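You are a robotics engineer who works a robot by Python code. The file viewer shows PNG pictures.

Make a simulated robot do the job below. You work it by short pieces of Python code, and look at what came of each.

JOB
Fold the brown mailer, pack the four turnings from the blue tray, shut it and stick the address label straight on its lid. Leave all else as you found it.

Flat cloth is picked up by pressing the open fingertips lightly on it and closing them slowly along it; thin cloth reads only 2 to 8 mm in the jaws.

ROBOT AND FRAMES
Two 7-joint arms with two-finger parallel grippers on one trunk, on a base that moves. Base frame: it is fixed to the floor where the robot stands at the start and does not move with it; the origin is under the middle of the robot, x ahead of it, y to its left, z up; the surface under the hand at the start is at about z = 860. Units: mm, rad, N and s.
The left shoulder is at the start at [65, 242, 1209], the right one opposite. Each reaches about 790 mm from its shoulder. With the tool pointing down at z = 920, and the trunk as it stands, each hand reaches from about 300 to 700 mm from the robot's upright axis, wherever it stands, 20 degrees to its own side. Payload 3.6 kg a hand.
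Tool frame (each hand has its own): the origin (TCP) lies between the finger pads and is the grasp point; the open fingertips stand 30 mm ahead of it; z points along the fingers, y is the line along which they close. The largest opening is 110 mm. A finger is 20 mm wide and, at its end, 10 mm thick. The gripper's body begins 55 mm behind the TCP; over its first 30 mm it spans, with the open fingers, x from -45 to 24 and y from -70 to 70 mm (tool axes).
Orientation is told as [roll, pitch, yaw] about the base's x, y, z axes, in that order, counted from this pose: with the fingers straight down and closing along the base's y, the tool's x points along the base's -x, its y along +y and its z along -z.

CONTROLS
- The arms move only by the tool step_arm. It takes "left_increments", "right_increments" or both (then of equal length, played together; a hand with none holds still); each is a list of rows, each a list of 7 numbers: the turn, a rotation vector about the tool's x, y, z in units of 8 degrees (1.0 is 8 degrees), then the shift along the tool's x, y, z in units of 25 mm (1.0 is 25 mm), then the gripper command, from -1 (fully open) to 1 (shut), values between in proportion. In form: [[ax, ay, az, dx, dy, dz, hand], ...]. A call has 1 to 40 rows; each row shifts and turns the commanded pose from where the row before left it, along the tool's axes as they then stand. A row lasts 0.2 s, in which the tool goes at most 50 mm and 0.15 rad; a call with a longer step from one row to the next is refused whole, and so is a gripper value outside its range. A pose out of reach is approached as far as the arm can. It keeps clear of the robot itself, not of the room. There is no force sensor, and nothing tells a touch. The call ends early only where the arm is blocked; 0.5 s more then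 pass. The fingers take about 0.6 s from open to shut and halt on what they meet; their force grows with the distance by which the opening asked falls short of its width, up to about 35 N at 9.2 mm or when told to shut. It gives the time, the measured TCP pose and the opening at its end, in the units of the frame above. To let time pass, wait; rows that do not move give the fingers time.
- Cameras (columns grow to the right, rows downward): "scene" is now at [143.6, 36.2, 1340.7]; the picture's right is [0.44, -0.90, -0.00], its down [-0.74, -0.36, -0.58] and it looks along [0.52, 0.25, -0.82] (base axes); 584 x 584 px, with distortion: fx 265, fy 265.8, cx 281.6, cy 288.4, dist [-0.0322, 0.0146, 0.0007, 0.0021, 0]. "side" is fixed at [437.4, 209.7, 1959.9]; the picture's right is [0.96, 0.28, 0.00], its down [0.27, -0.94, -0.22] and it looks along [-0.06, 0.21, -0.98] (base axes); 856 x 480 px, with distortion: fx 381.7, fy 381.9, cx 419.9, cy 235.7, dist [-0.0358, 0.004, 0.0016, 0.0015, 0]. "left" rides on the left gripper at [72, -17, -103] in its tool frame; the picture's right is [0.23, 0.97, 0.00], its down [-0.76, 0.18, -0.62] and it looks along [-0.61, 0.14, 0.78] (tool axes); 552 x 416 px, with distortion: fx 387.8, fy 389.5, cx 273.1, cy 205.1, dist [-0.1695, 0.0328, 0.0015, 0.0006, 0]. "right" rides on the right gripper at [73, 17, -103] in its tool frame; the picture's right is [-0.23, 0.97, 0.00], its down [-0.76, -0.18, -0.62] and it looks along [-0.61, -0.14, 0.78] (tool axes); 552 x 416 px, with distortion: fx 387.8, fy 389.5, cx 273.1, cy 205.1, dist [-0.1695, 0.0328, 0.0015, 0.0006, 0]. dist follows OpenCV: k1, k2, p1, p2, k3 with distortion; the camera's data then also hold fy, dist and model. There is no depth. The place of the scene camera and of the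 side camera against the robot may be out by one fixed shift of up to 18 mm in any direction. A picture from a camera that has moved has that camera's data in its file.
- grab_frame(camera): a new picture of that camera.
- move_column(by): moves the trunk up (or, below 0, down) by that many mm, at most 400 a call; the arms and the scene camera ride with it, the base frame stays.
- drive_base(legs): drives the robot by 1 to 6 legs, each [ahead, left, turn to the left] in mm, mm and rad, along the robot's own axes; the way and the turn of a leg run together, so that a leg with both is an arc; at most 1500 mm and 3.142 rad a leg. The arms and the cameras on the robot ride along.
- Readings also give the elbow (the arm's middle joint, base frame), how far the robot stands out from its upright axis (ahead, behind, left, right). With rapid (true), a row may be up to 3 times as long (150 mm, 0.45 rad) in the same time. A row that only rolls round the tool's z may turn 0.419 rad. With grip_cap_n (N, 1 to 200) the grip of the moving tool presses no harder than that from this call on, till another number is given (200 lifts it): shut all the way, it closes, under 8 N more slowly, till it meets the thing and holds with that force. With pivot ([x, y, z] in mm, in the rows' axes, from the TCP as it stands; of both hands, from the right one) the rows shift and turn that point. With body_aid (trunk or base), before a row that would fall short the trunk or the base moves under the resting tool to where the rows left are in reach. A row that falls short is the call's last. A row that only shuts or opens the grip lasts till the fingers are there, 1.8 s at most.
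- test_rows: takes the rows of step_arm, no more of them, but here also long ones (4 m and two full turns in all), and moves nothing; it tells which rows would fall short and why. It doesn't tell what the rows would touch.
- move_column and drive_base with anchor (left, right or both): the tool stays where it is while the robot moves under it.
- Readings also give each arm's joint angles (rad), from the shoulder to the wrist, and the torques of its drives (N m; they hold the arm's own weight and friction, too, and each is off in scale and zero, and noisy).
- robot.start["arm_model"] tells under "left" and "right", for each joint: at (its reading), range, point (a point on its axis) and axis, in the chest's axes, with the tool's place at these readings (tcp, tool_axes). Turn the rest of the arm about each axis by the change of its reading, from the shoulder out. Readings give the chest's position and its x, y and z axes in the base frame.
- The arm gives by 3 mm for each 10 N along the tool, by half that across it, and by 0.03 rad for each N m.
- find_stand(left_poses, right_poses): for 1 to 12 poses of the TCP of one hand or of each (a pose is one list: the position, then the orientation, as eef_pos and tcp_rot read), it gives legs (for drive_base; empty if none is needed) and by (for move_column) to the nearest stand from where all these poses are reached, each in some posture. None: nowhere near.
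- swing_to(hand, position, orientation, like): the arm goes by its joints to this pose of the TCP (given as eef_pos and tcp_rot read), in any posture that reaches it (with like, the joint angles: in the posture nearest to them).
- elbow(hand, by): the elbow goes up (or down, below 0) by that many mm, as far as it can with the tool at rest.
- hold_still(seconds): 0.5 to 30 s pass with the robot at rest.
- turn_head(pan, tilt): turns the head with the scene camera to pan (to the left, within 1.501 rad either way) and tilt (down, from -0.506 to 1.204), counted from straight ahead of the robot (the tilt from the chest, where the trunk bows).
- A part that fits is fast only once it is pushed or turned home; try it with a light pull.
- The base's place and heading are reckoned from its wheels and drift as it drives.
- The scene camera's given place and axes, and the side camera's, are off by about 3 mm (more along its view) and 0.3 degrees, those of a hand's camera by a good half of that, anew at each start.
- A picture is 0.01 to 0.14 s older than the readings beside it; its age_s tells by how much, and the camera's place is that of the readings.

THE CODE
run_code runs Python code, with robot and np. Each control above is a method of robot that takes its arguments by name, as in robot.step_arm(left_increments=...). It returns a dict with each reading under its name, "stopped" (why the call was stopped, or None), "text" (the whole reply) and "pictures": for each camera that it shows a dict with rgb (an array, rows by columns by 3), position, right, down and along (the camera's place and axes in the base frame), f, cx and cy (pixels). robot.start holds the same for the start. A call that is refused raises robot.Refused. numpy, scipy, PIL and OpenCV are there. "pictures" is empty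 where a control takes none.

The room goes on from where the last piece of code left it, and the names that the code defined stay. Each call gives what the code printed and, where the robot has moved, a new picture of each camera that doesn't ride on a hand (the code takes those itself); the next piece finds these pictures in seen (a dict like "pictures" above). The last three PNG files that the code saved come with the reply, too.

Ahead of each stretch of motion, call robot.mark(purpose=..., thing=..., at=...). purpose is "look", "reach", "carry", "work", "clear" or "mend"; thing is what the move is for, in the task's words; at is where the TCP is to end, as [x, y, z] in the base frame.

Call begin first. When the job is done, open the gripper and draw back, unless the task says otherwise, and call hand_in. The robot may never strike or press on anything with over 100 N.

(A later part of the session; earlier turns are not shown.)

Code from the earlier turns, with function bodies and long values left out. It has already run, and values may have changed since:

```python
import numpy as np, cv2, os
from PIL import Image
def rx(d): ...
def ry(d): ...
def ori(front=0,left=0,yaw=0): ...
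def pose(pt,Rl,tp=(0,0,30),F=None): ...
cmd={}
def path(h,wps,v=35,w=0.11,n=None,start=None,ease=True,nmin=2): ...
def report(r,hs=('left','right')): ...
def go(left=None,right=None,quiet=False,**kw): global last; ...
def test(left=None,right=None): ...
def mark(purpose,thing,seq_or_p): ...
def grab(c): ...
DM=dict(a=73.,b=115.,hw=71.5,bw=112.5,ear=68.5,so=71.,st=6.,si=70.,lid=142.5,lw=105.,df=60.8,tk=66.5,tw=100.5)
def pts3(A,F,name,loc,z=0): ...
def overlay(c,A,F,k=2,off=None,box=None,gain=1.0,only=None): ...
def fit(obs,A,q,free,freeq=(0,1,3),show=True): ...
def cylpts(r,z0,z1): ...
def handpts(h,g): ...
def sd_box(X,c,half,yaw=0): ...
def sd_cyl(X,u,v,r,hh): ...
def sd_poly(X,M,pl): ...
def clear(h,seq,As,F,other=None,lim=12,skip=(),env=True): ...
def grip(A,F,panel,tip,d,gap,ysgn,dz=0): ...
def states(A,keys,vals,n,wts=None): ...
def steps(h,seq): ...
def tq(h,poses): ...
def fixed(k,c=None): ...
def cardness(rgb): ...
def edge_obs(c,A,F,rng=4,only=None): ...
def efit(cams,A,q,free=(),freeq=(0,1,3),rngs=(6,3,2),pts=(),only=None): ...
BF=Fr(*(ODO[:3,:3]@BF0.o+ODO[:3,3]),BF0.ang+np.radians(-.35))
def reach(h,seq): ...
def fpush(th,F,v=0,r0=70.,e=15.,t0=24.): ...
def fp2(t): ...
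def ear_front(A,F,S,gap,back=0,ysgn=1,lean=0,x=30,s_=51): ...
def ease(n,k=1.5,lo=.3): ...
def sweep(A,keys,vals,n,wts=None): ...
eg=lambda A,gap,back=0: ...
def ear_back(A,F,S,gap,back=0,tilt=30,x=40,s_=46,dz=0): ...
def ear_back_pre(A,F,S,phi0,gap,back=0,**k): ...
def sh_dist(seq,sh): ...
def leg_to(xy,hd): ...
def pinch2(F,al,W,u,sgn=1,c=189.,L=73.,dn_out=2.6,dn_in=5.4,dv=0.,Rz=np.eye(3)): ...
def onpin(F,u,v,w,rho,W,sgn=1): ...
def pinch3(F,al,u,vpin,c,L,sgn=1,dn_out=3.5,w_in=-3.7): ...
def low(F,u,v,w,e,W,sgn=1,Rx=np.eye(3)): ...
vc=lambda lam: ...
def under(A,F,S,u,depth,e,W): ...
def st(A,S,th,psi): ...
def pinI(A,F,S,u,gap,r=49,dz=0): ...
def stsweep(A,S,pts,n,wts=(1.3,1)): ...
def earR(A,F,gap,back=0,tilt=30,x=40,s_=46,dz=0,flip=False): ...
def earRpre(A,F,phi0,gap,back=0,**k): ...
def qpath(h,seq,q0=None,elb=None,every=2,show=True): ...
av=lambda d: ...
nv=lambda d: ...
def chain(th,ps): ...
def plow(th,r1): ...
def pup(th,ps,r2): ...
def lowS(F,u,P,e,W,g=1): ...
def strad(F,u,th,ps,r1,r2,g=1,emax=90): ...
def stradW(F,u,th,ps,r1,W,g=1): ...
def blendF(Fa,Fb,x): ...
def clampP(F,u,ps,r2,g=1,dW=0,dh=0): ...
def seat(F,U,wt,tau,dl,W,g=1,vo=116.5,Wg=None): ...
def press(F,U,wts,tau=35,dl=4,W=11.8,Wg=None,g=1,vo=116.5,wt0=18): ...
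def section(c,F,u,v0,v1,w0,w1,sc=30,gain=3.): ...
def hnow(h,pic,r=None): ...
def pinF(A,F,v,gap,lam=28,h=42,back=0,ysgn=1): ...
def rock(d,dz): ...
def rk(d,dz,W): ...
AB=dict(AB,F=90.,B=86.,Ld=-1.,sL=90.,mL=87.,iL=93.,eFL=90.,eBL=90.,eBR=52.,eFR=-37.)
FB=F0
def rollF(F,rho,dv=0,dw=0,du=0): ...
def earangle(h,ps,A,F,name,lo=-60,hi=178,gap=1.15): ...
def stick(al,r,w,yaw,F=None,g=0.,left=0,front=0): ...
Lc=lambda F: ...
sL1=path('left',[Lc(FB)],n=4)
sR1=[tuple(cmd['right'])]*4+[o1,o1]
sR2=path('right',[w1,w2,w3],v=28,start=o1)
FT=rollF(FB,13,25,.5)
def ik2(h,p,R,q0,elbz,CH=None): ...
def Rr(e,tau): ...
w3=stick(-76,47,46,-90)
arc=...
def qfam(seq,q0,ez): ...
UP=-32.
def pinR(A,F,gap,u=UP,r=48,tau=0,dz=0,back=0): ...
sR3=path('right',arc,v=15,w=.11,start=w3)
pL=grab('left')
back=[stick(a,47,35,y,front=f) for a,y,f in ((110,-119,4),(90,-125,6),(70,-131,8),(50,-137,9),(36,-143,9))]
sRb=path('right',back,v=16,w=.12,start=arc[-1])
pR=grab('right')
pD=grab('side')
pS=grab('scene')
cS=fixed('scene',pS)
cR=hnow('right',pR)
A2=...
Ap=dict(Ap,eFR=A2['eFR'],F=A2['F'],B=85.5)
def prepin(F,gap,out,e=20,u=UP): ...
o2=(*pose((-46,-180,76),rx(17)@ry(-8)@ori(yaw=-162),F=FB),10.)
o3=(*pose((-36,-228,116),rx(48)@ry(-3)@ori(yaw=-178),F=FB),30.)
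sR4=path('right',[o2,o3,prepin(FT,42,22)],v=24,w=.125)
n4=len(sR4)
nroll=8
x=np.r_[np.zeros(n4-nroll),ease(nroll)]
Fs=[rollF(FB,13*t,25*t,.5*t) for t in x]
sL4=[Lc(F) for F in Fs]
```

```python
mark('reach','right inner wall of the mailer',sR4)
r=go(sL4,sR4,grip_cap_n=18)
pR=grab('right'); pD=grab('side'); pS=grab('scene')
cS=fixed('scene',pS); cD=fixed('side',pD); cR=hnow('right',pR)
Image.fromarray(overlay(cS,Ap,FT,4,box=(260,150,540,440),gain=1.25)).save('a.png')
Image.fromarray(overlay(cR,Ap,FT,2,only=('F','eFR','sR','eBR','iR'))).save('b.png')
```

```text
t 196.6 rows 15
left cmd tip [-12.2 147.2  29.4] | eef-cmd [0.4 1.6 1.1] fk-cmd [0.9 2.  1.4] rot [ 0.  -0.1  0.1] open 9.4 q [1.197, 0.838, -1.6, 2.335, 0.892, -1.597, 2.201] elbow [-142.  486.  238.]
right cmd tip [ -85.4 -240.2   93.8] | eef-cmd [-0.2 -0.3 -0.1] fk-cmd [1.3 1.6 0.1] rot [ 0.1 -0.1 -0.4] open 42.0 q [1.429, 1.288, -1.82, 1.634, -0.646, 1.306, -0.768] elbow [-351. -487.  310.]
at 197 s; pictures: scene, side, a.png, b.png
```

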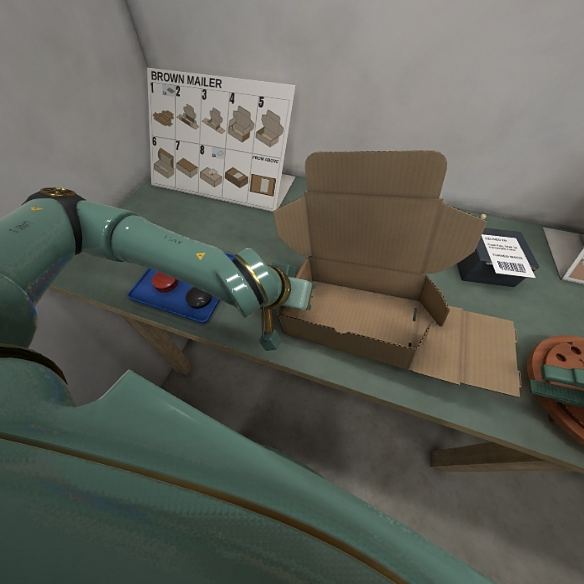

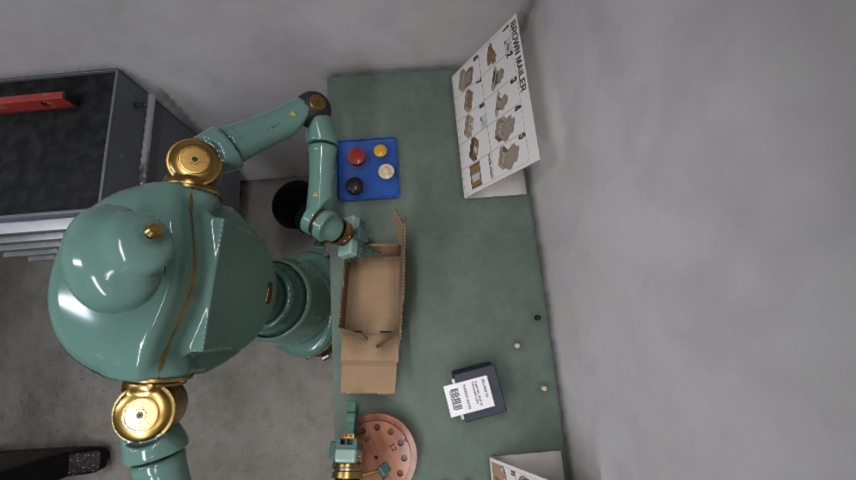

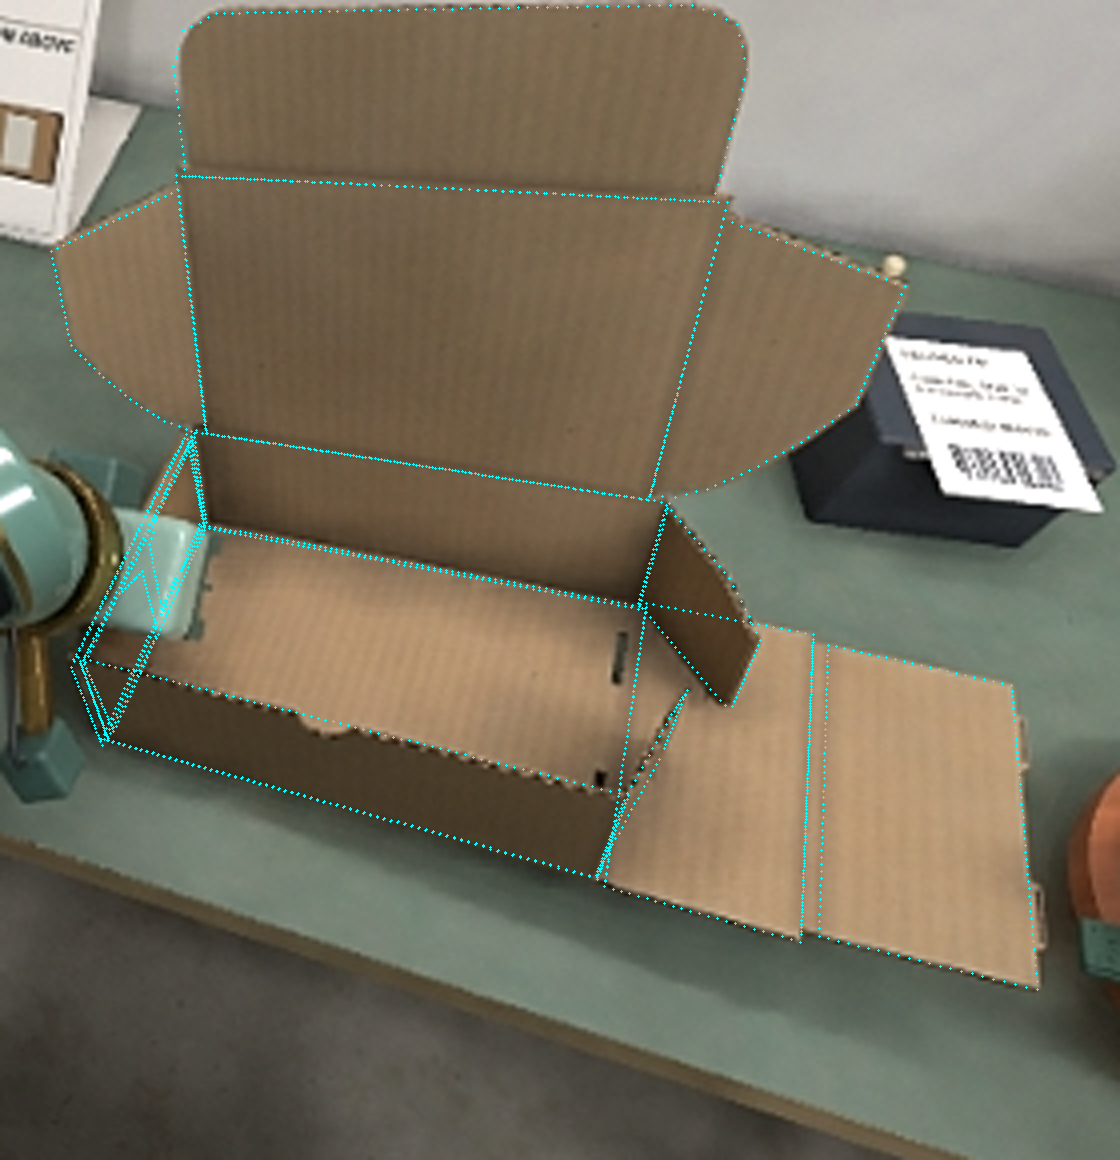

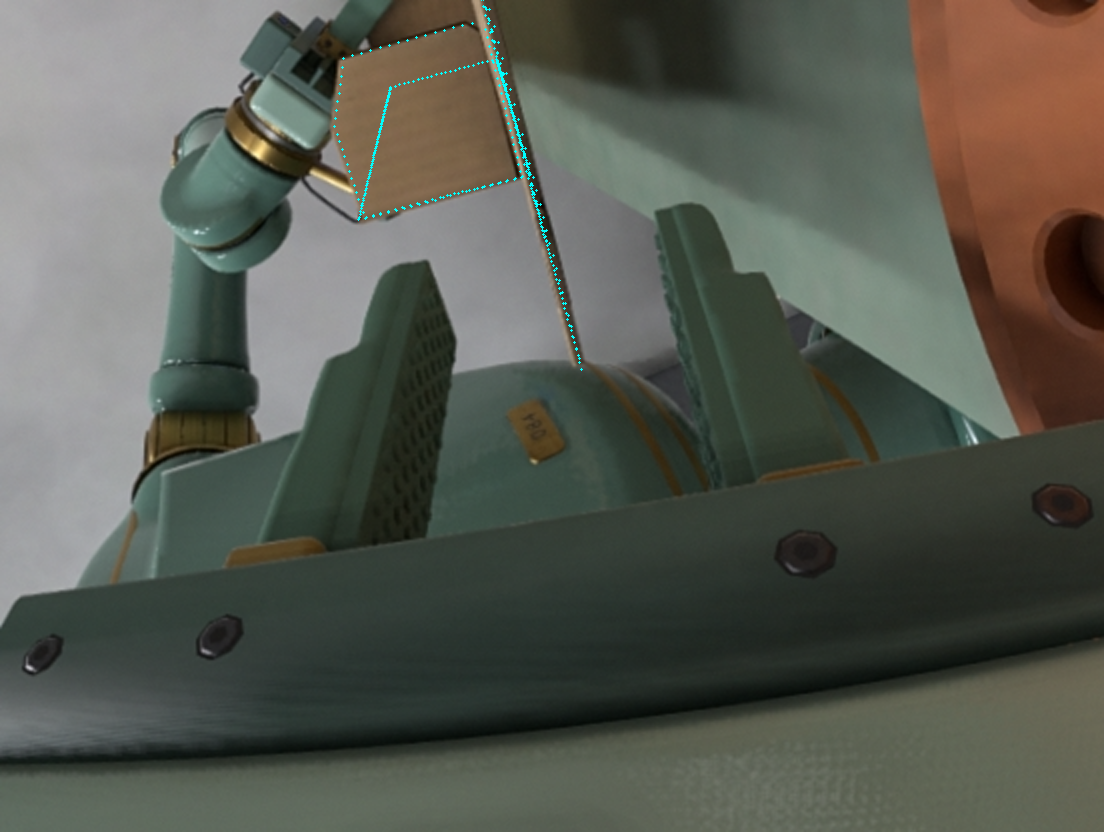

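```python
A7=st(Ap,'R',0,7)
# approach parallel to the hand's axis with the unbent wall centred, close while settling on the wall
pa=prepin(FT,30,-20); pb=pinR(A7,FT,0)
print(BF.l(pa[0]).round(1),BF.l(pb[0]).round(1))
mid=((pa[0]+pb[0])/2,pb[1],14.)
sR=path('right',[pa],v=14)+[mid,pb,pb]
clear('right',sR,Ap,FT,lim=20)
mark('reach','right inner wall of the mailer',sR)
r=go(None,sR,grip_cap_n=22)
pR=grab('right'); cR=hnow('right',pR)
Image.fromarray(overlay(cR,A7,FT,2,only=('F','eFR','sR','eBR','iR'))).save('b.png')
# plan: lower the box and crease the inner wall
n=16; x=ease(n)
rho=np.interp(x,[0,.1,.55,1],[13,12.3,0,0]); el=np.interp(x,[0,1],[20,104])
Fs=[rollF(FB,a,25,.5*a/13) for a in rho]; As=[st(Ap,'R',0,e-a) for e,a in zip(el,rho)]
sR=[pinR(a,F,0) for a,F in zip(As,Fs)]; sL=[Lc(F) for F in Fs]
clear('right',sR,As,Fs,('left',sL),lim=25,skip=('iR',)); print(steps('right',sR),steps('left',sL)); test(sL,sR);
```

```text
[ -84.6 -228.9   89.7] [ -84.4 -226.3   98. ]
right clear: {'f+/iR': (0.3, 7), 'f-/iR': (5.2, 6)}
t 198.6 rows 8
right cmd tip [ -82.3 -198.2   87.7] | eef-cmd [2.  1.1 0.1] fk-cmd [ 0.5  0.1 -0.2] rot [-0.   0.4  0.2] open 2.6 q [1.473, 1.237, -1.885, 1.723, -0.583, 1.15, -0.696] elbow [-334. -481.  309.]
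right clear: {'cam/dR': (14.1, 15)}
(np.float64(0.096), np.float64(8.3)) (np.float64(0.031), np.float64(1.7))
every row is in reach
at 199 s; pictures: scene, side, b.png
```

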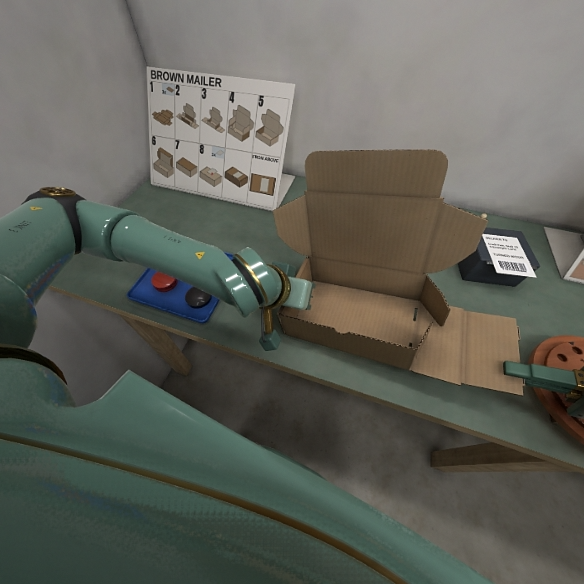

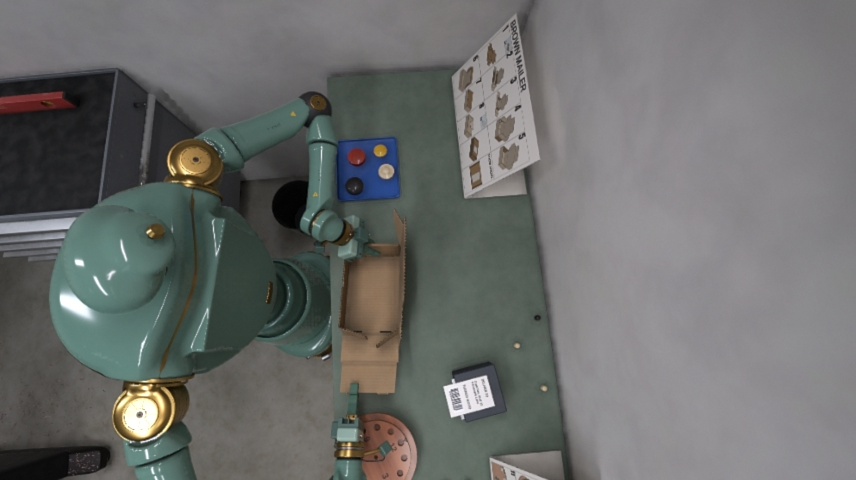

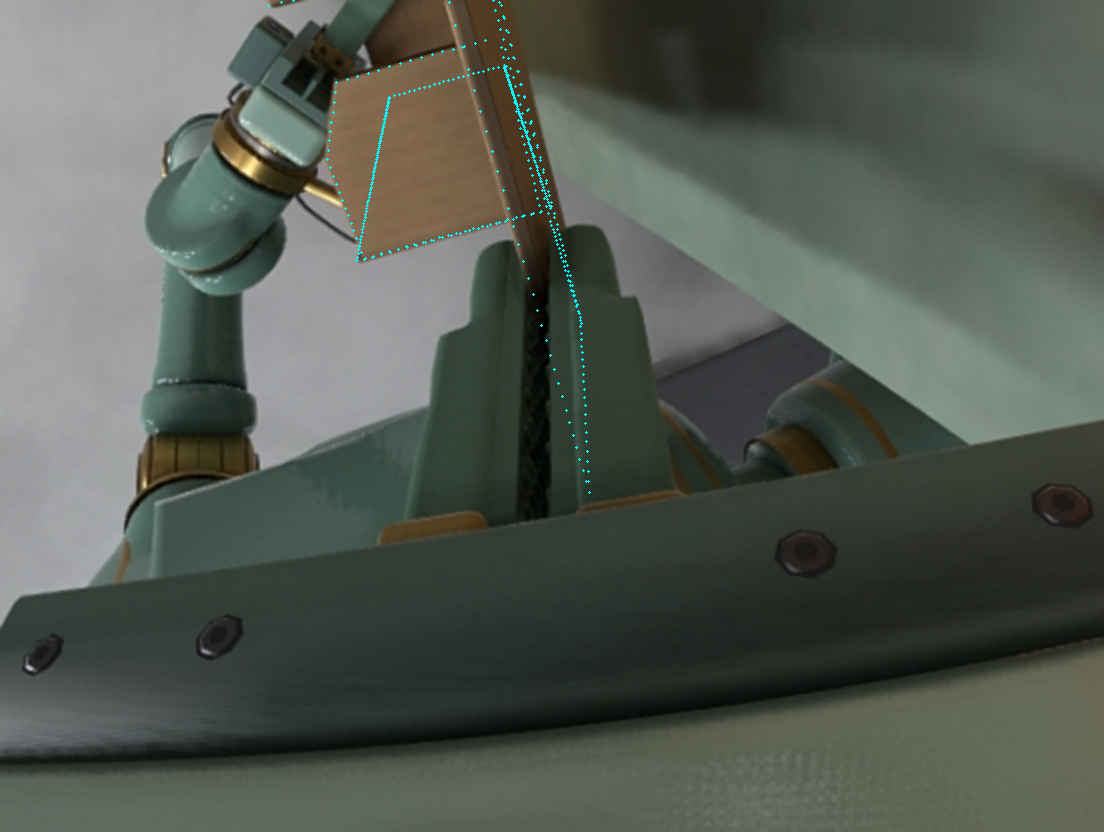

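```python
rho=np.interp(x,[0,.04,.3,.4,1],[13,12.3,1.5,0,0])
Fs=[rollF(FB,a,25,.5*a/13) for a in rho]; As=[st(Ap,'R',0,e-a) for e,a in zip(el,rho)]
sR=[pinR(a,F,0) for a,F in zip(As,Fs)]; sL=[Lc(F) for F in Fs]
clear('right',sR,As,Fs,('left',sL),lim=25,skip=('iR',)); print(steps('right',sR),steps('left',sL))
mark('work','right inner wall of the mailer',sR)
r=go(sL,sR,grip_cap_n=22)
FB=rollF(FB,0,25,0); AC=As[-1]
pR=grab('right'); pD=grab('side'); pS=grab('scene')
cS=fixed('scene',pS); cD=fixed('side',pD); cR=hnow('right',pR)
Image.fromarray(overlay(cS,AC,FB,4,box=(260,150,540,440),gain=1.25)).save('a.png')
Image.fromarray(overlay(cR,AC,FB,2,only=('F','eFR','sR','eBR','iR'))).save('b.png')
```

```text
right clear: {'cam/dR': (14.1, 15)}
(np.float64(0.096), np.float64(9.4)) (np.float64(0.047), np.float64(2.6))
t 202.4 rows 16
left cmd tip [-12.7 140.6  28.7] | eef-cmd [-0.9  2.4  0.5] fk-cmd [-1.   1.5  1.8] rot [ 0.  -0.1 -0. ] open 9.5 q [1.269, 0.665, -1.653, 2.283, 1.122, -1.962, 2.327] elbow [-113.  436.  236.]
right cmd tip [ -78.4 -147.5   52. ] | eef-cmd [ 0.2  0.4 -1. ] fk-cmd [-1.3  0.7  0. ] rot [-0.2  0.  -0.2] open 2.3 q [2.068, 0.391, -2.283, 2.018, -1.899, 1.388, 1.054] elbow [-152. -311.  436.]
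at 202 s; pictures: scene, side, a.png, b.png
```

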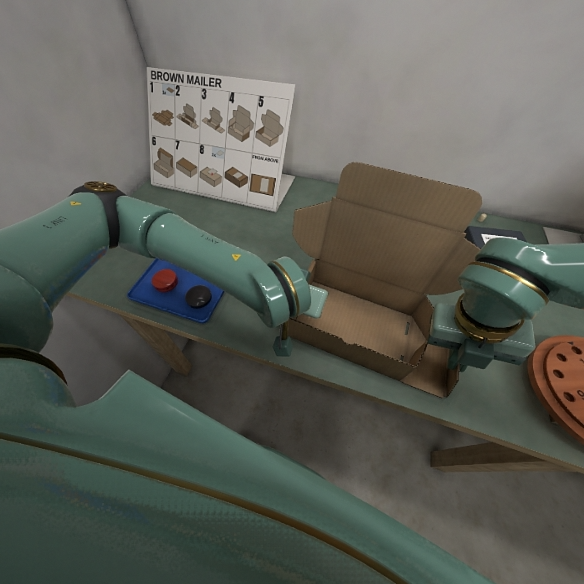

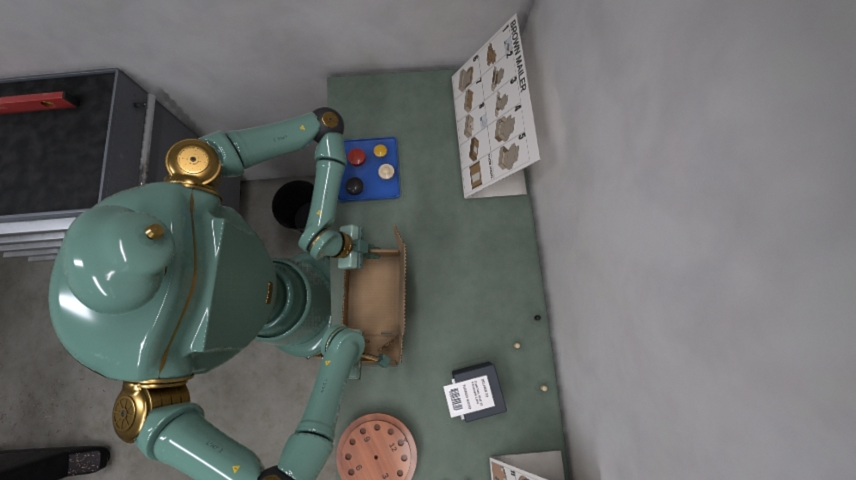

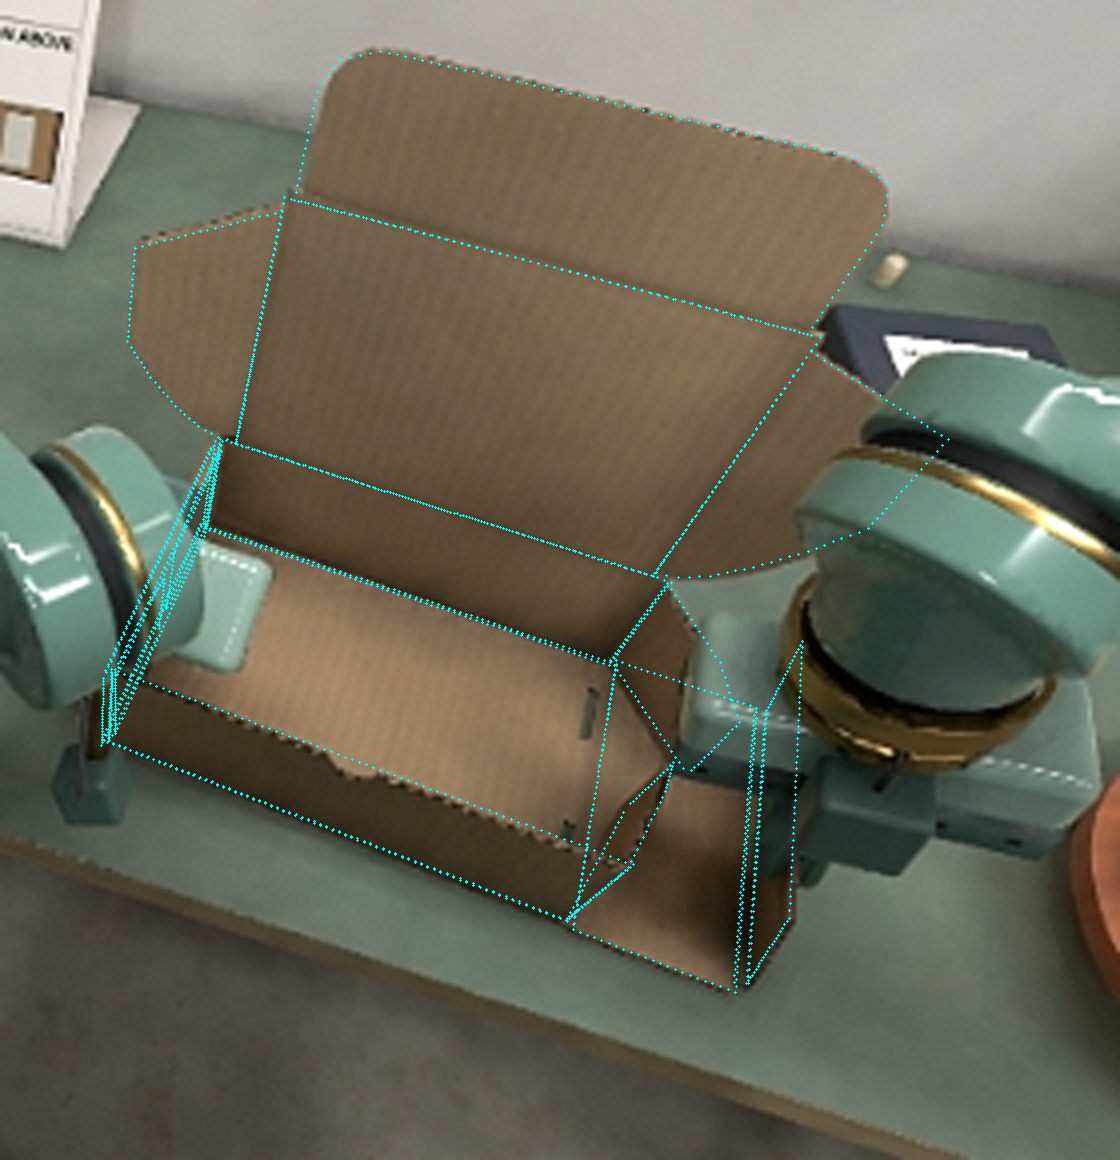

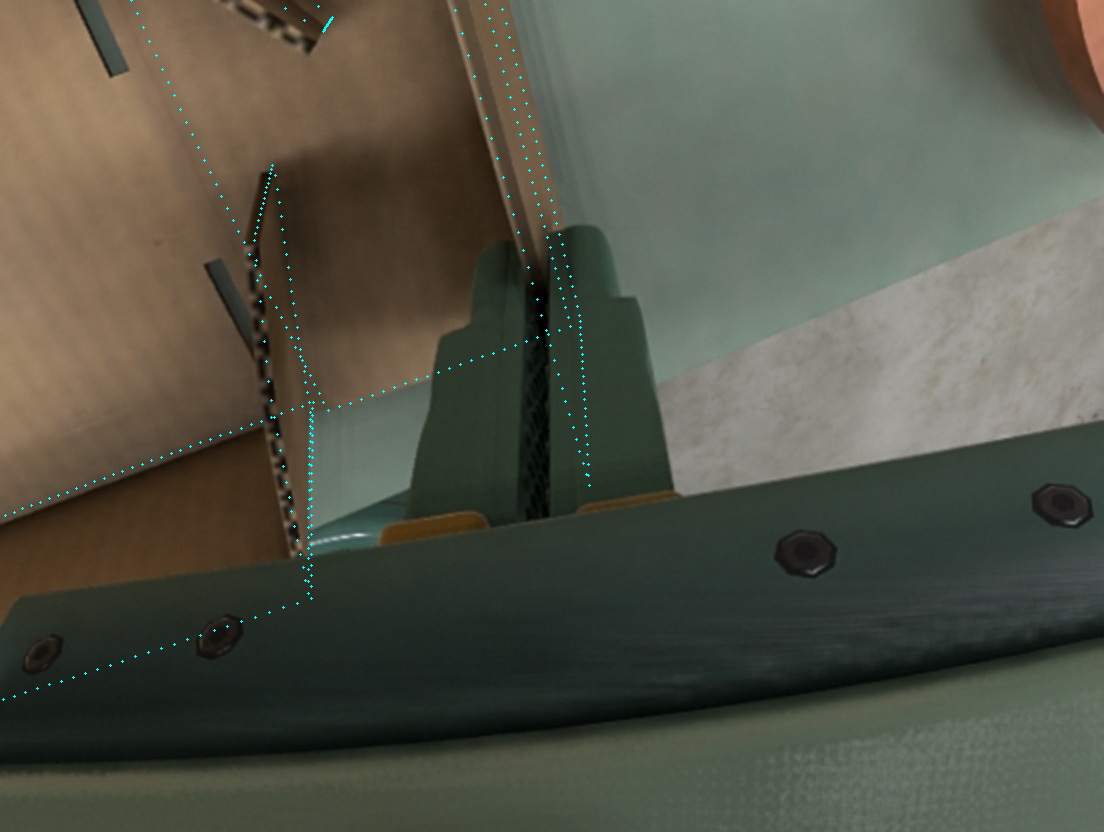

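```python
def earsL(v,w,lam,W,F=None,u=0,front=0):
    "closing axis along u, camera toward +v, leaning toward +v; lowest tip edge at (v,w)"
    R=ry(-front)@rx(-lam)@ori(yaw=-90)
    P=(F or FB).w((u,v,w)); Rw=(F or FB).R@R
    return (P-Rw@np.array([10.,0,30]),Rw,float(W))
def Rpath(psE,thE=90.5,n=12,F=None):
    As=stsweep(AC,'R',[(0,45),(thE*.5,45*.45+psE*.55),(thE,psE)],n); return As,[pinR(a,F or FB,0) for a in As]
for lam,v,W in ((30,-98,50),(35,-98,50),(40,-98,50),(35,-90,50),(40,-90,40)):
    q=earsL(v,2,lam,W); print(lam,v,W,'ears',earangle('left',q,AC,FB,'eFR',lo=40),earangle('left',q,AC,FB,'eBR',lo=40))
    for psE in (0,12):
        As,sR=Rpath(psE); clear('left',[q]*len(sR),As,FB,('right',sR),lim=25,skip=('eFR','eBR','base','table'))
```

```text
30 -98 50 ears 148.0 144.0
left clear: {'f+/sR': (-0.1, 11), 'f-/sR': (-0.1, 11), 'body/iR': (11.3, 11), 'body/other': (13.9, 11), 'wrist/other': (16.3, 11), 'body/F': (17.8, 11), 'body/B': (24.2, 0), 'body/Ld': (24.6, 0)}
left clear: {'f+/sR': (-0.1, 11), 'f-/sR': (-0.1, 11), 'wrist/other': (1.3, 11), 'body/other': (5.0, 11), 'body/iR': (5.0, 11), 'body/F': (17.8, 11), 'body/B': (24.2, 0), 'body/Ld': (24.6, 0)}
35 -98 50 ears 150.0 147.0
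left clear: {'f+/sR': (0.8, 11), 'f-/sR': (0.8, 11), 'body/F': (17.8, 11), 'body/iR': (20.1, 11), 'body/other': (22.3, 11), 'body/B': (23.8, 0), 'body/Ld': (24.6, 0)}
left clear: {'f+/sR': (0.8, 11), 'f-/sR': (0.8, 11), 'wrist/other': (5.6, 11), 'body/other': (12.0, 11), 'body/iR': (13.6, 11), 'body/F': (17.8, 11), 'body/B': (23.8, 0), 'body/Ld': (24.6, 0)}
40 -98 50 ears 153.0 149.0
left clear: {'f+/sR': (1.9, 11), 'f-/sR': (1.9, 11), 'body/F': (17.8, 11), 'body/B': (23.4, 0), 'body/Ld': (24.6, 0)}
left clear: {'f+/sR': (1.9, 11), 'f-/sR': (1.9, 11), 'body/F': (17.8, 11), 'wrist/other': (19.7, 11), 'body/other': (20.3, 11), 'body/iR': (22.4, 11), 'body/B': (23.4, 0), 'body/Ld': (24.6, 0)}
35 -90 50 ears 153.0 149.0
left clear: {'f+/sR': (8.8, 11), 'f-/sR': (8.8, 11), 'body/F': (17.8, 11), 'body/B': (23.8, 0), 'body/Ld': (24.6, 0)}
left clear: {'f+/sR': (8.8, 11), 'f-/sR': (8.8, 11), 'wrist/other': (10.2, 11), 'body/F': (17.8, 11), 'body/other': (18.6, 11), 'body/iR': (21.5, 11), 'body/B': (23.8, 0), 'body/Ld': (24.6, 0)}
40 -90 40 ears 149.0 145.0
left clear: {'f+/sR': (9.9, 11), 'f-/sR': (9.9, 11), 'body/F': (17.8, 11), 'body/B': (23.4, 0), 'body/Ld': (24.6, 0)}
left clear: {'f+/sR': (9.9, 11), 'f-/sR': (9.9, 11), 'body/F': (17.8, 11), 'body/B': (23.4, 0), 'body/Ld': (24.6, 0)}
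at 202 s; pictures: none, as the robot has not moved
```

```python
p,R,g=cmd['left']
o1=(p,R,28.)
w1=(p-62*R[:,2],R,30.)
w2=(*pose((-22,70,104),ry(-22)@ori(yaw=-25),F=FB),42.)
w3=earsL(-140,100,8,64); w4=earsL(-159,72,8,64); w5=earsL(-159,42,8,64)
sLa=[o1,o1]+path('left',[w1,w2,w3,w4,w5],v=32,w=.125,start=o1)
As=[AC]*2+stsweep(AC,'R',[(0,104),(0,45)],10); A45=As[-1]; As=As+[A45]*(len(sLa)-len(As))
sRa=[pinR(a,FB,0) for a in As]
print(len(sLa),steps('left',sLa),steps('right',sRa))
clear('left',sLa,As,FB,('right',sRa),lim=22); clear('right',sRa,As,FB,lim=22,skip=('iR',))
sLb=path('left',[earsL(-140,36,13,60),earsL(-118,24,25,50),earsL(-98,12,37,42),earsL(-92,4,40,40)],v=13,w=.09,start=w5)+[earsL(-92,0,40,40),earsL(-92,-2.3,40,40)]
print(len(sLb),[(earangle('left',q,A45,FB,'eFR',lo=40),earangle('left',q,A45,FB,'eBR',lo=40)) for q in sLb])
clear('left',sLb,A45,FB,('right',sRa[-1]),lim=22,skip=('eFR','eBR'))
test(sLa+sLb,sRa); qpath('left',sLa+sLb,every=5);
```

```text
23 (np.float64(0.11), np.float64(29.2)) (np.float64(0.111), np.float64(9.0))
left clear: {'f+/eBR': (5.0, 22), 'f-/mL': (8.1, 3), 'f-/iL': (8.1, 3), 'f+/sL': (10.0, 0), 'f+/mL': (10.1, 1), 'f-/eFL': (11.1, 3), 'f-/eBL': (12.0, 2), 'body/mL': (12.1, 1), 'body/iL': (12.1, 1), 'body/sL': (12.4, 1), 'f+/eFL': (13.0, 0), 'f+/eBL': (13.0, 0), 'f-/sL': (14.1, 3), 'body/eFL': (15.2, 1), 'f+/iL': (16.0, 0), 'body/F': (18.4, 0), 'f-/base': (21.3, 1)}
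right clear: {'cam/dR': (14.1, 0)}
12 [(np.float64(48.0), np.float64(52.0)), (np.float64(57.0), np.float64(61.0)), (np.float64(69.0), np.float64(73.0)), (np.float64(86.0), np.float64(87.0)), (np.float64(107.0), np.float64(106.0)), (np.float64(125.0), np.float64(123.0)), (np.float64(138.0), np.float64(133.0)), (np.float64(144.0), np.float64(141.0)), (np.float64(148.0), np.float64(144.0)), (np.float64(148.0), np.float64(145.0)), (np.float64(149.0), np.float64(145.0)), (np.float64(149.0), np.float64(145.0))]
left clear: {'f+/table': (-2.6, 11), 'f-/table': (-2.6, 11), 'f+/base': (-0.9, 11), 'f-/base': (-0.9, 11), 'f+/sR': (12.1, 11), 'f-/sR': (12.1, 11), 'body/F': (17.8, 11)}
every row is in reach
0 [ 1.27  0.66 -1.65  2.27  1.12 -1.96  2.32] 0.0 [-111.  437.  234.]
5 [ 1.43  0.63 -1.61  2.44  1.49 -2.17  2.44] 0.0 [-91. 426. 273.]
10 [ 1.46  0.45 -1.47  2.2   1.77 -2.1   1.83] 0.0 [-71. 373. 281.]
15 [ 1.38  0.14 -1.34  1.79  1.83 -2.06  1.14] 0.0 [-69. 279. 256.]
20 [ 1.33 -0.22 -1.26  1.24  1.79 -2.04  0.5 ] 0.0 [-100.  171.  246.]
25 [ 1.18 -0.08 -1.25  1.39  1.64 -1.88  0.4 ] 0.0 [-103.  213.  203.]
30 [ 0.9   0.21 -1.06  1.68  1.47 -1.52  0.06] 0.0 [-137.  312.  135.]
34 [ 0.83  0.25 -1.03  1.68  1.45 -1.42 -0.07] 0.0 [-153.  327.  120.]
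at 202 s; pictures: scene, side
```

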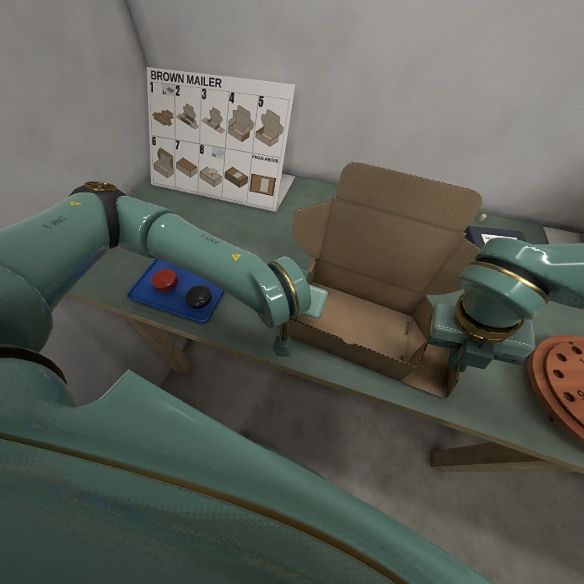

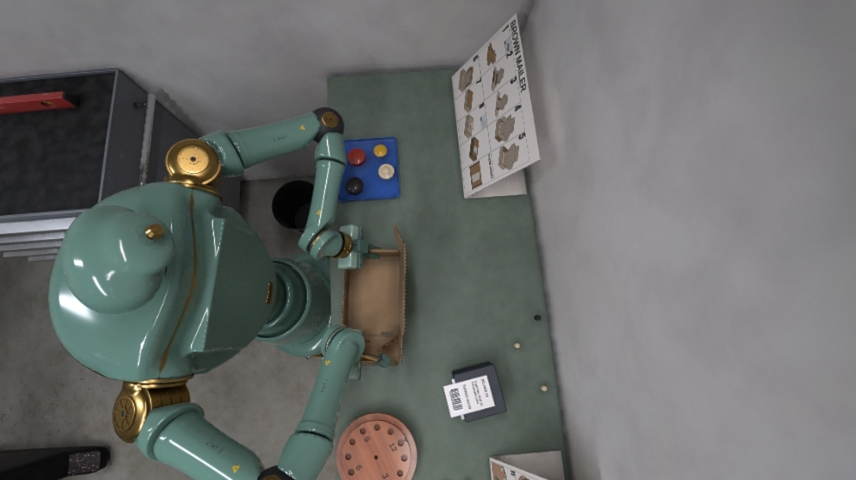

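```python
w3=earsL(-140,100,8,68); w4=earsL(-160,72,8,68); w5=earsL(-160,42,8,68)
sLa=[o1,o1]+path('left',[w1,w2,w3,w4,w5],v=32,w=.125,start=o1)
mark('reach','right ears of the mailer',sLa)
r=go(sLa,sRa[:len(sLa)],grip_cap_n=22)
AC=A45
pL=grab('left'); pR=grab('right'); pD=grab('side'); pS=grab('scene')
cS=fixed('scene',pS); cD=fixed('side',pD); cR=hnow('right',pR); cL=hnow('left',pL)
Image.fromarray(overlay(cS,AC,FB,4,box=(260,150,540,440),gain=1.25)).save('a.png')
Image.fromarray(overlay(cR,AC,FB,2,only=('F','eFR','sR','eBR','iR'))).save('b.png')
Image.fromarray(overlay(cL,AC,FB,2,only=('F','eFR','sR','eBR','iR'))).save('c.png')
```

```text
t 207.8 rows 23
left cmd tip [ -45.9 -141.    43.1] | eef-cmd [2.2 0.5 0.5] fk-cmd [ 1.7 -0.1  1.3] rot [ 0.1 -0.2  0.3] open 67.9 q [1.26, -0.227, -1.283, 1.197, 1.691, -1.965, 0.433] elbow [-108.  168.  228.]
right cmd tip [ -82.  -194.8   36.9] | eef-cmd [ 0.8  0.1 -0.8] fk-cmd [-0.4  0.8  1.2] rot [-0.1  0.1 -0.2] open 2.3 q [1.632, 1.19, -1.997, 1.885, -1.103, 0.892, -0.087] elbow [-318. -473.  328.]
at 208 s; pictures: scene, side, a.png, b.png, c.png
```

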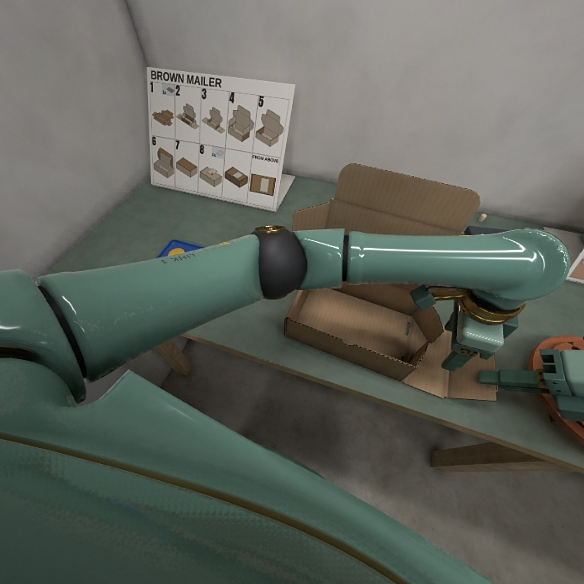

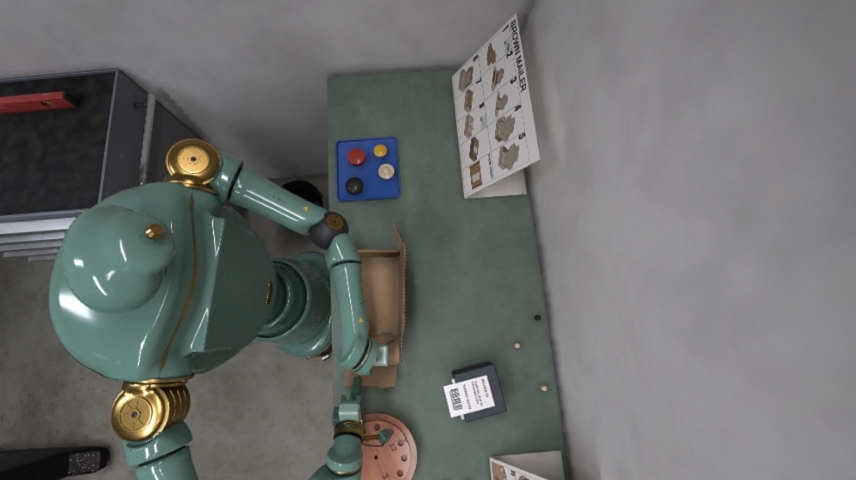

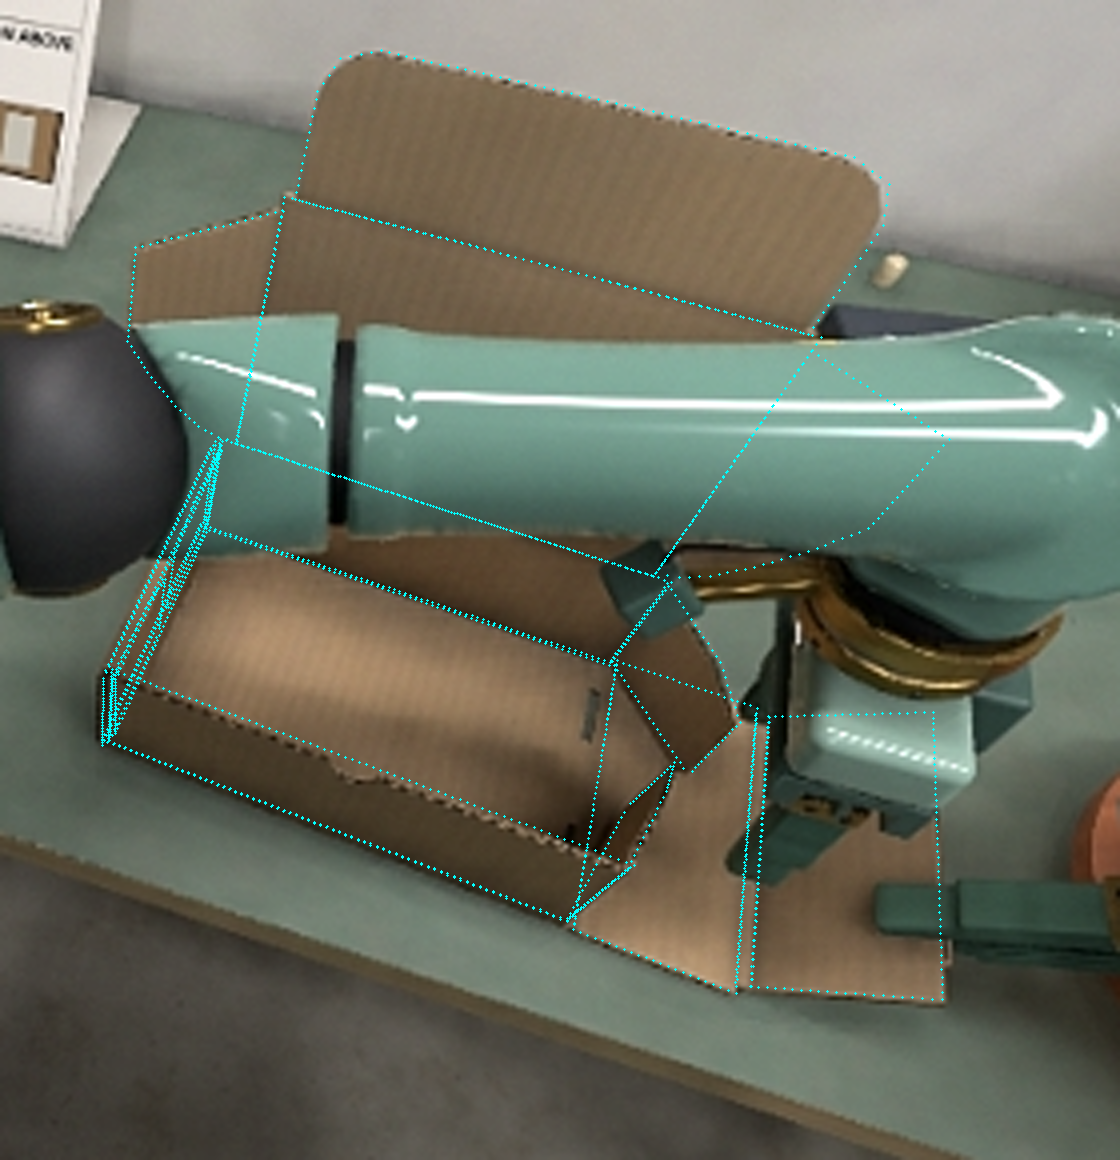

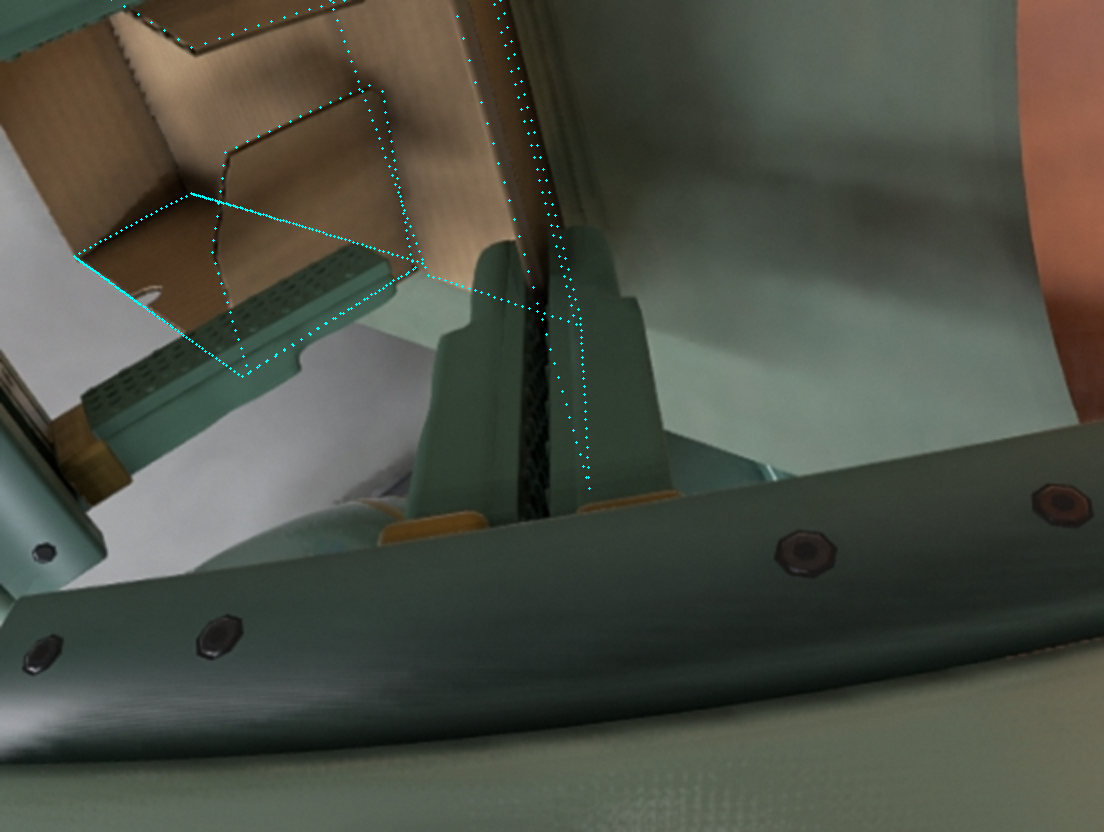

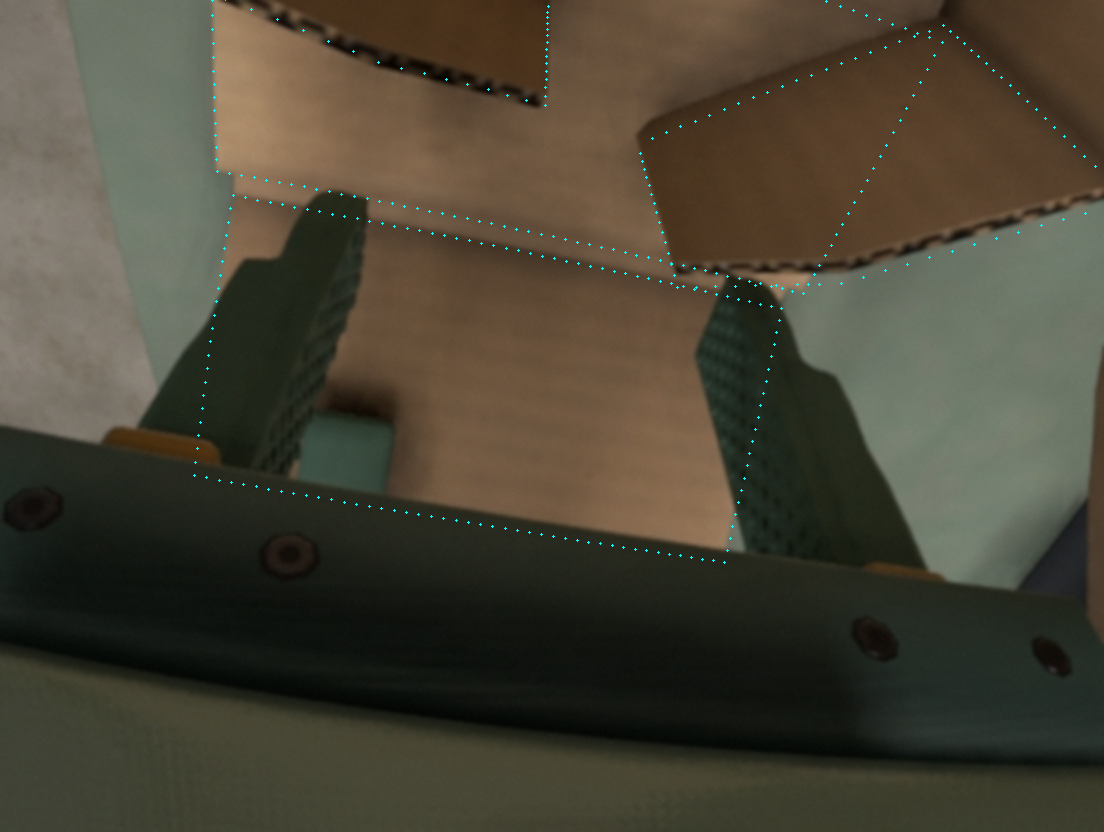

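```python
sLb=path('left',[earsL(-140,36,13,63),earsL(-118,24,25,52),earsL(-98,12,37,43),earsL(-92,4,40,40)],v=13,w=.09)+[earsL(-92,0,40,40),earsL(-92,-2.3,40,40)]
mark('work','right ears of the mailer',sLb)
r=go(sLb,None,grip_cap_n=22); report(r,['right'])
AC=dict(AC,eFR=149.,eBR=145.)
pL=grab('left'); pR=grab('right'); pD=grab('side'); pS=grab('scene')
cS=fixed('scene',pS); cD=fixed('side',pD); cR=hnow('right',pR); cL=hnow('left',pL)
Image.fromarray(overlay(cR,AC,FB,2,only=('F','eFR','sR','eBR','iR'))).save('b.png')
Image.fromarray(overlay(cL,AC,FB,2,only=('F','eFR','sR','eBR','iR'))).save('c.png')
```

```text
t 210.4 rows 12
left cmd tip [-40.6 -71.    3.8] | eef-cmd [1.5 2.9 4.4] fk-cmd [2.1 2.1 4.8] rot [-0.4 -0.4  0.5] open 40.3 q [0.819, 0.255, -1.011, 1.702, 1.44, -1.429, -0.056] elbow [-156.  329.  120.]
right cmd tip [ -82.  -194.8   36.9] | eef-cmd [ 0.9  0.3 -0.4] fk-cmd [1.4 0.5 1.6] rot [-0.1 -0.1 -0.1] open 2.3 q [1.63, 1.19, -1.997, 1.883, -1.103, 0.89, -0.089] elbow [-318. -473.  328.]
at 210 s; pictures: scene, side, b.png, c.png
```

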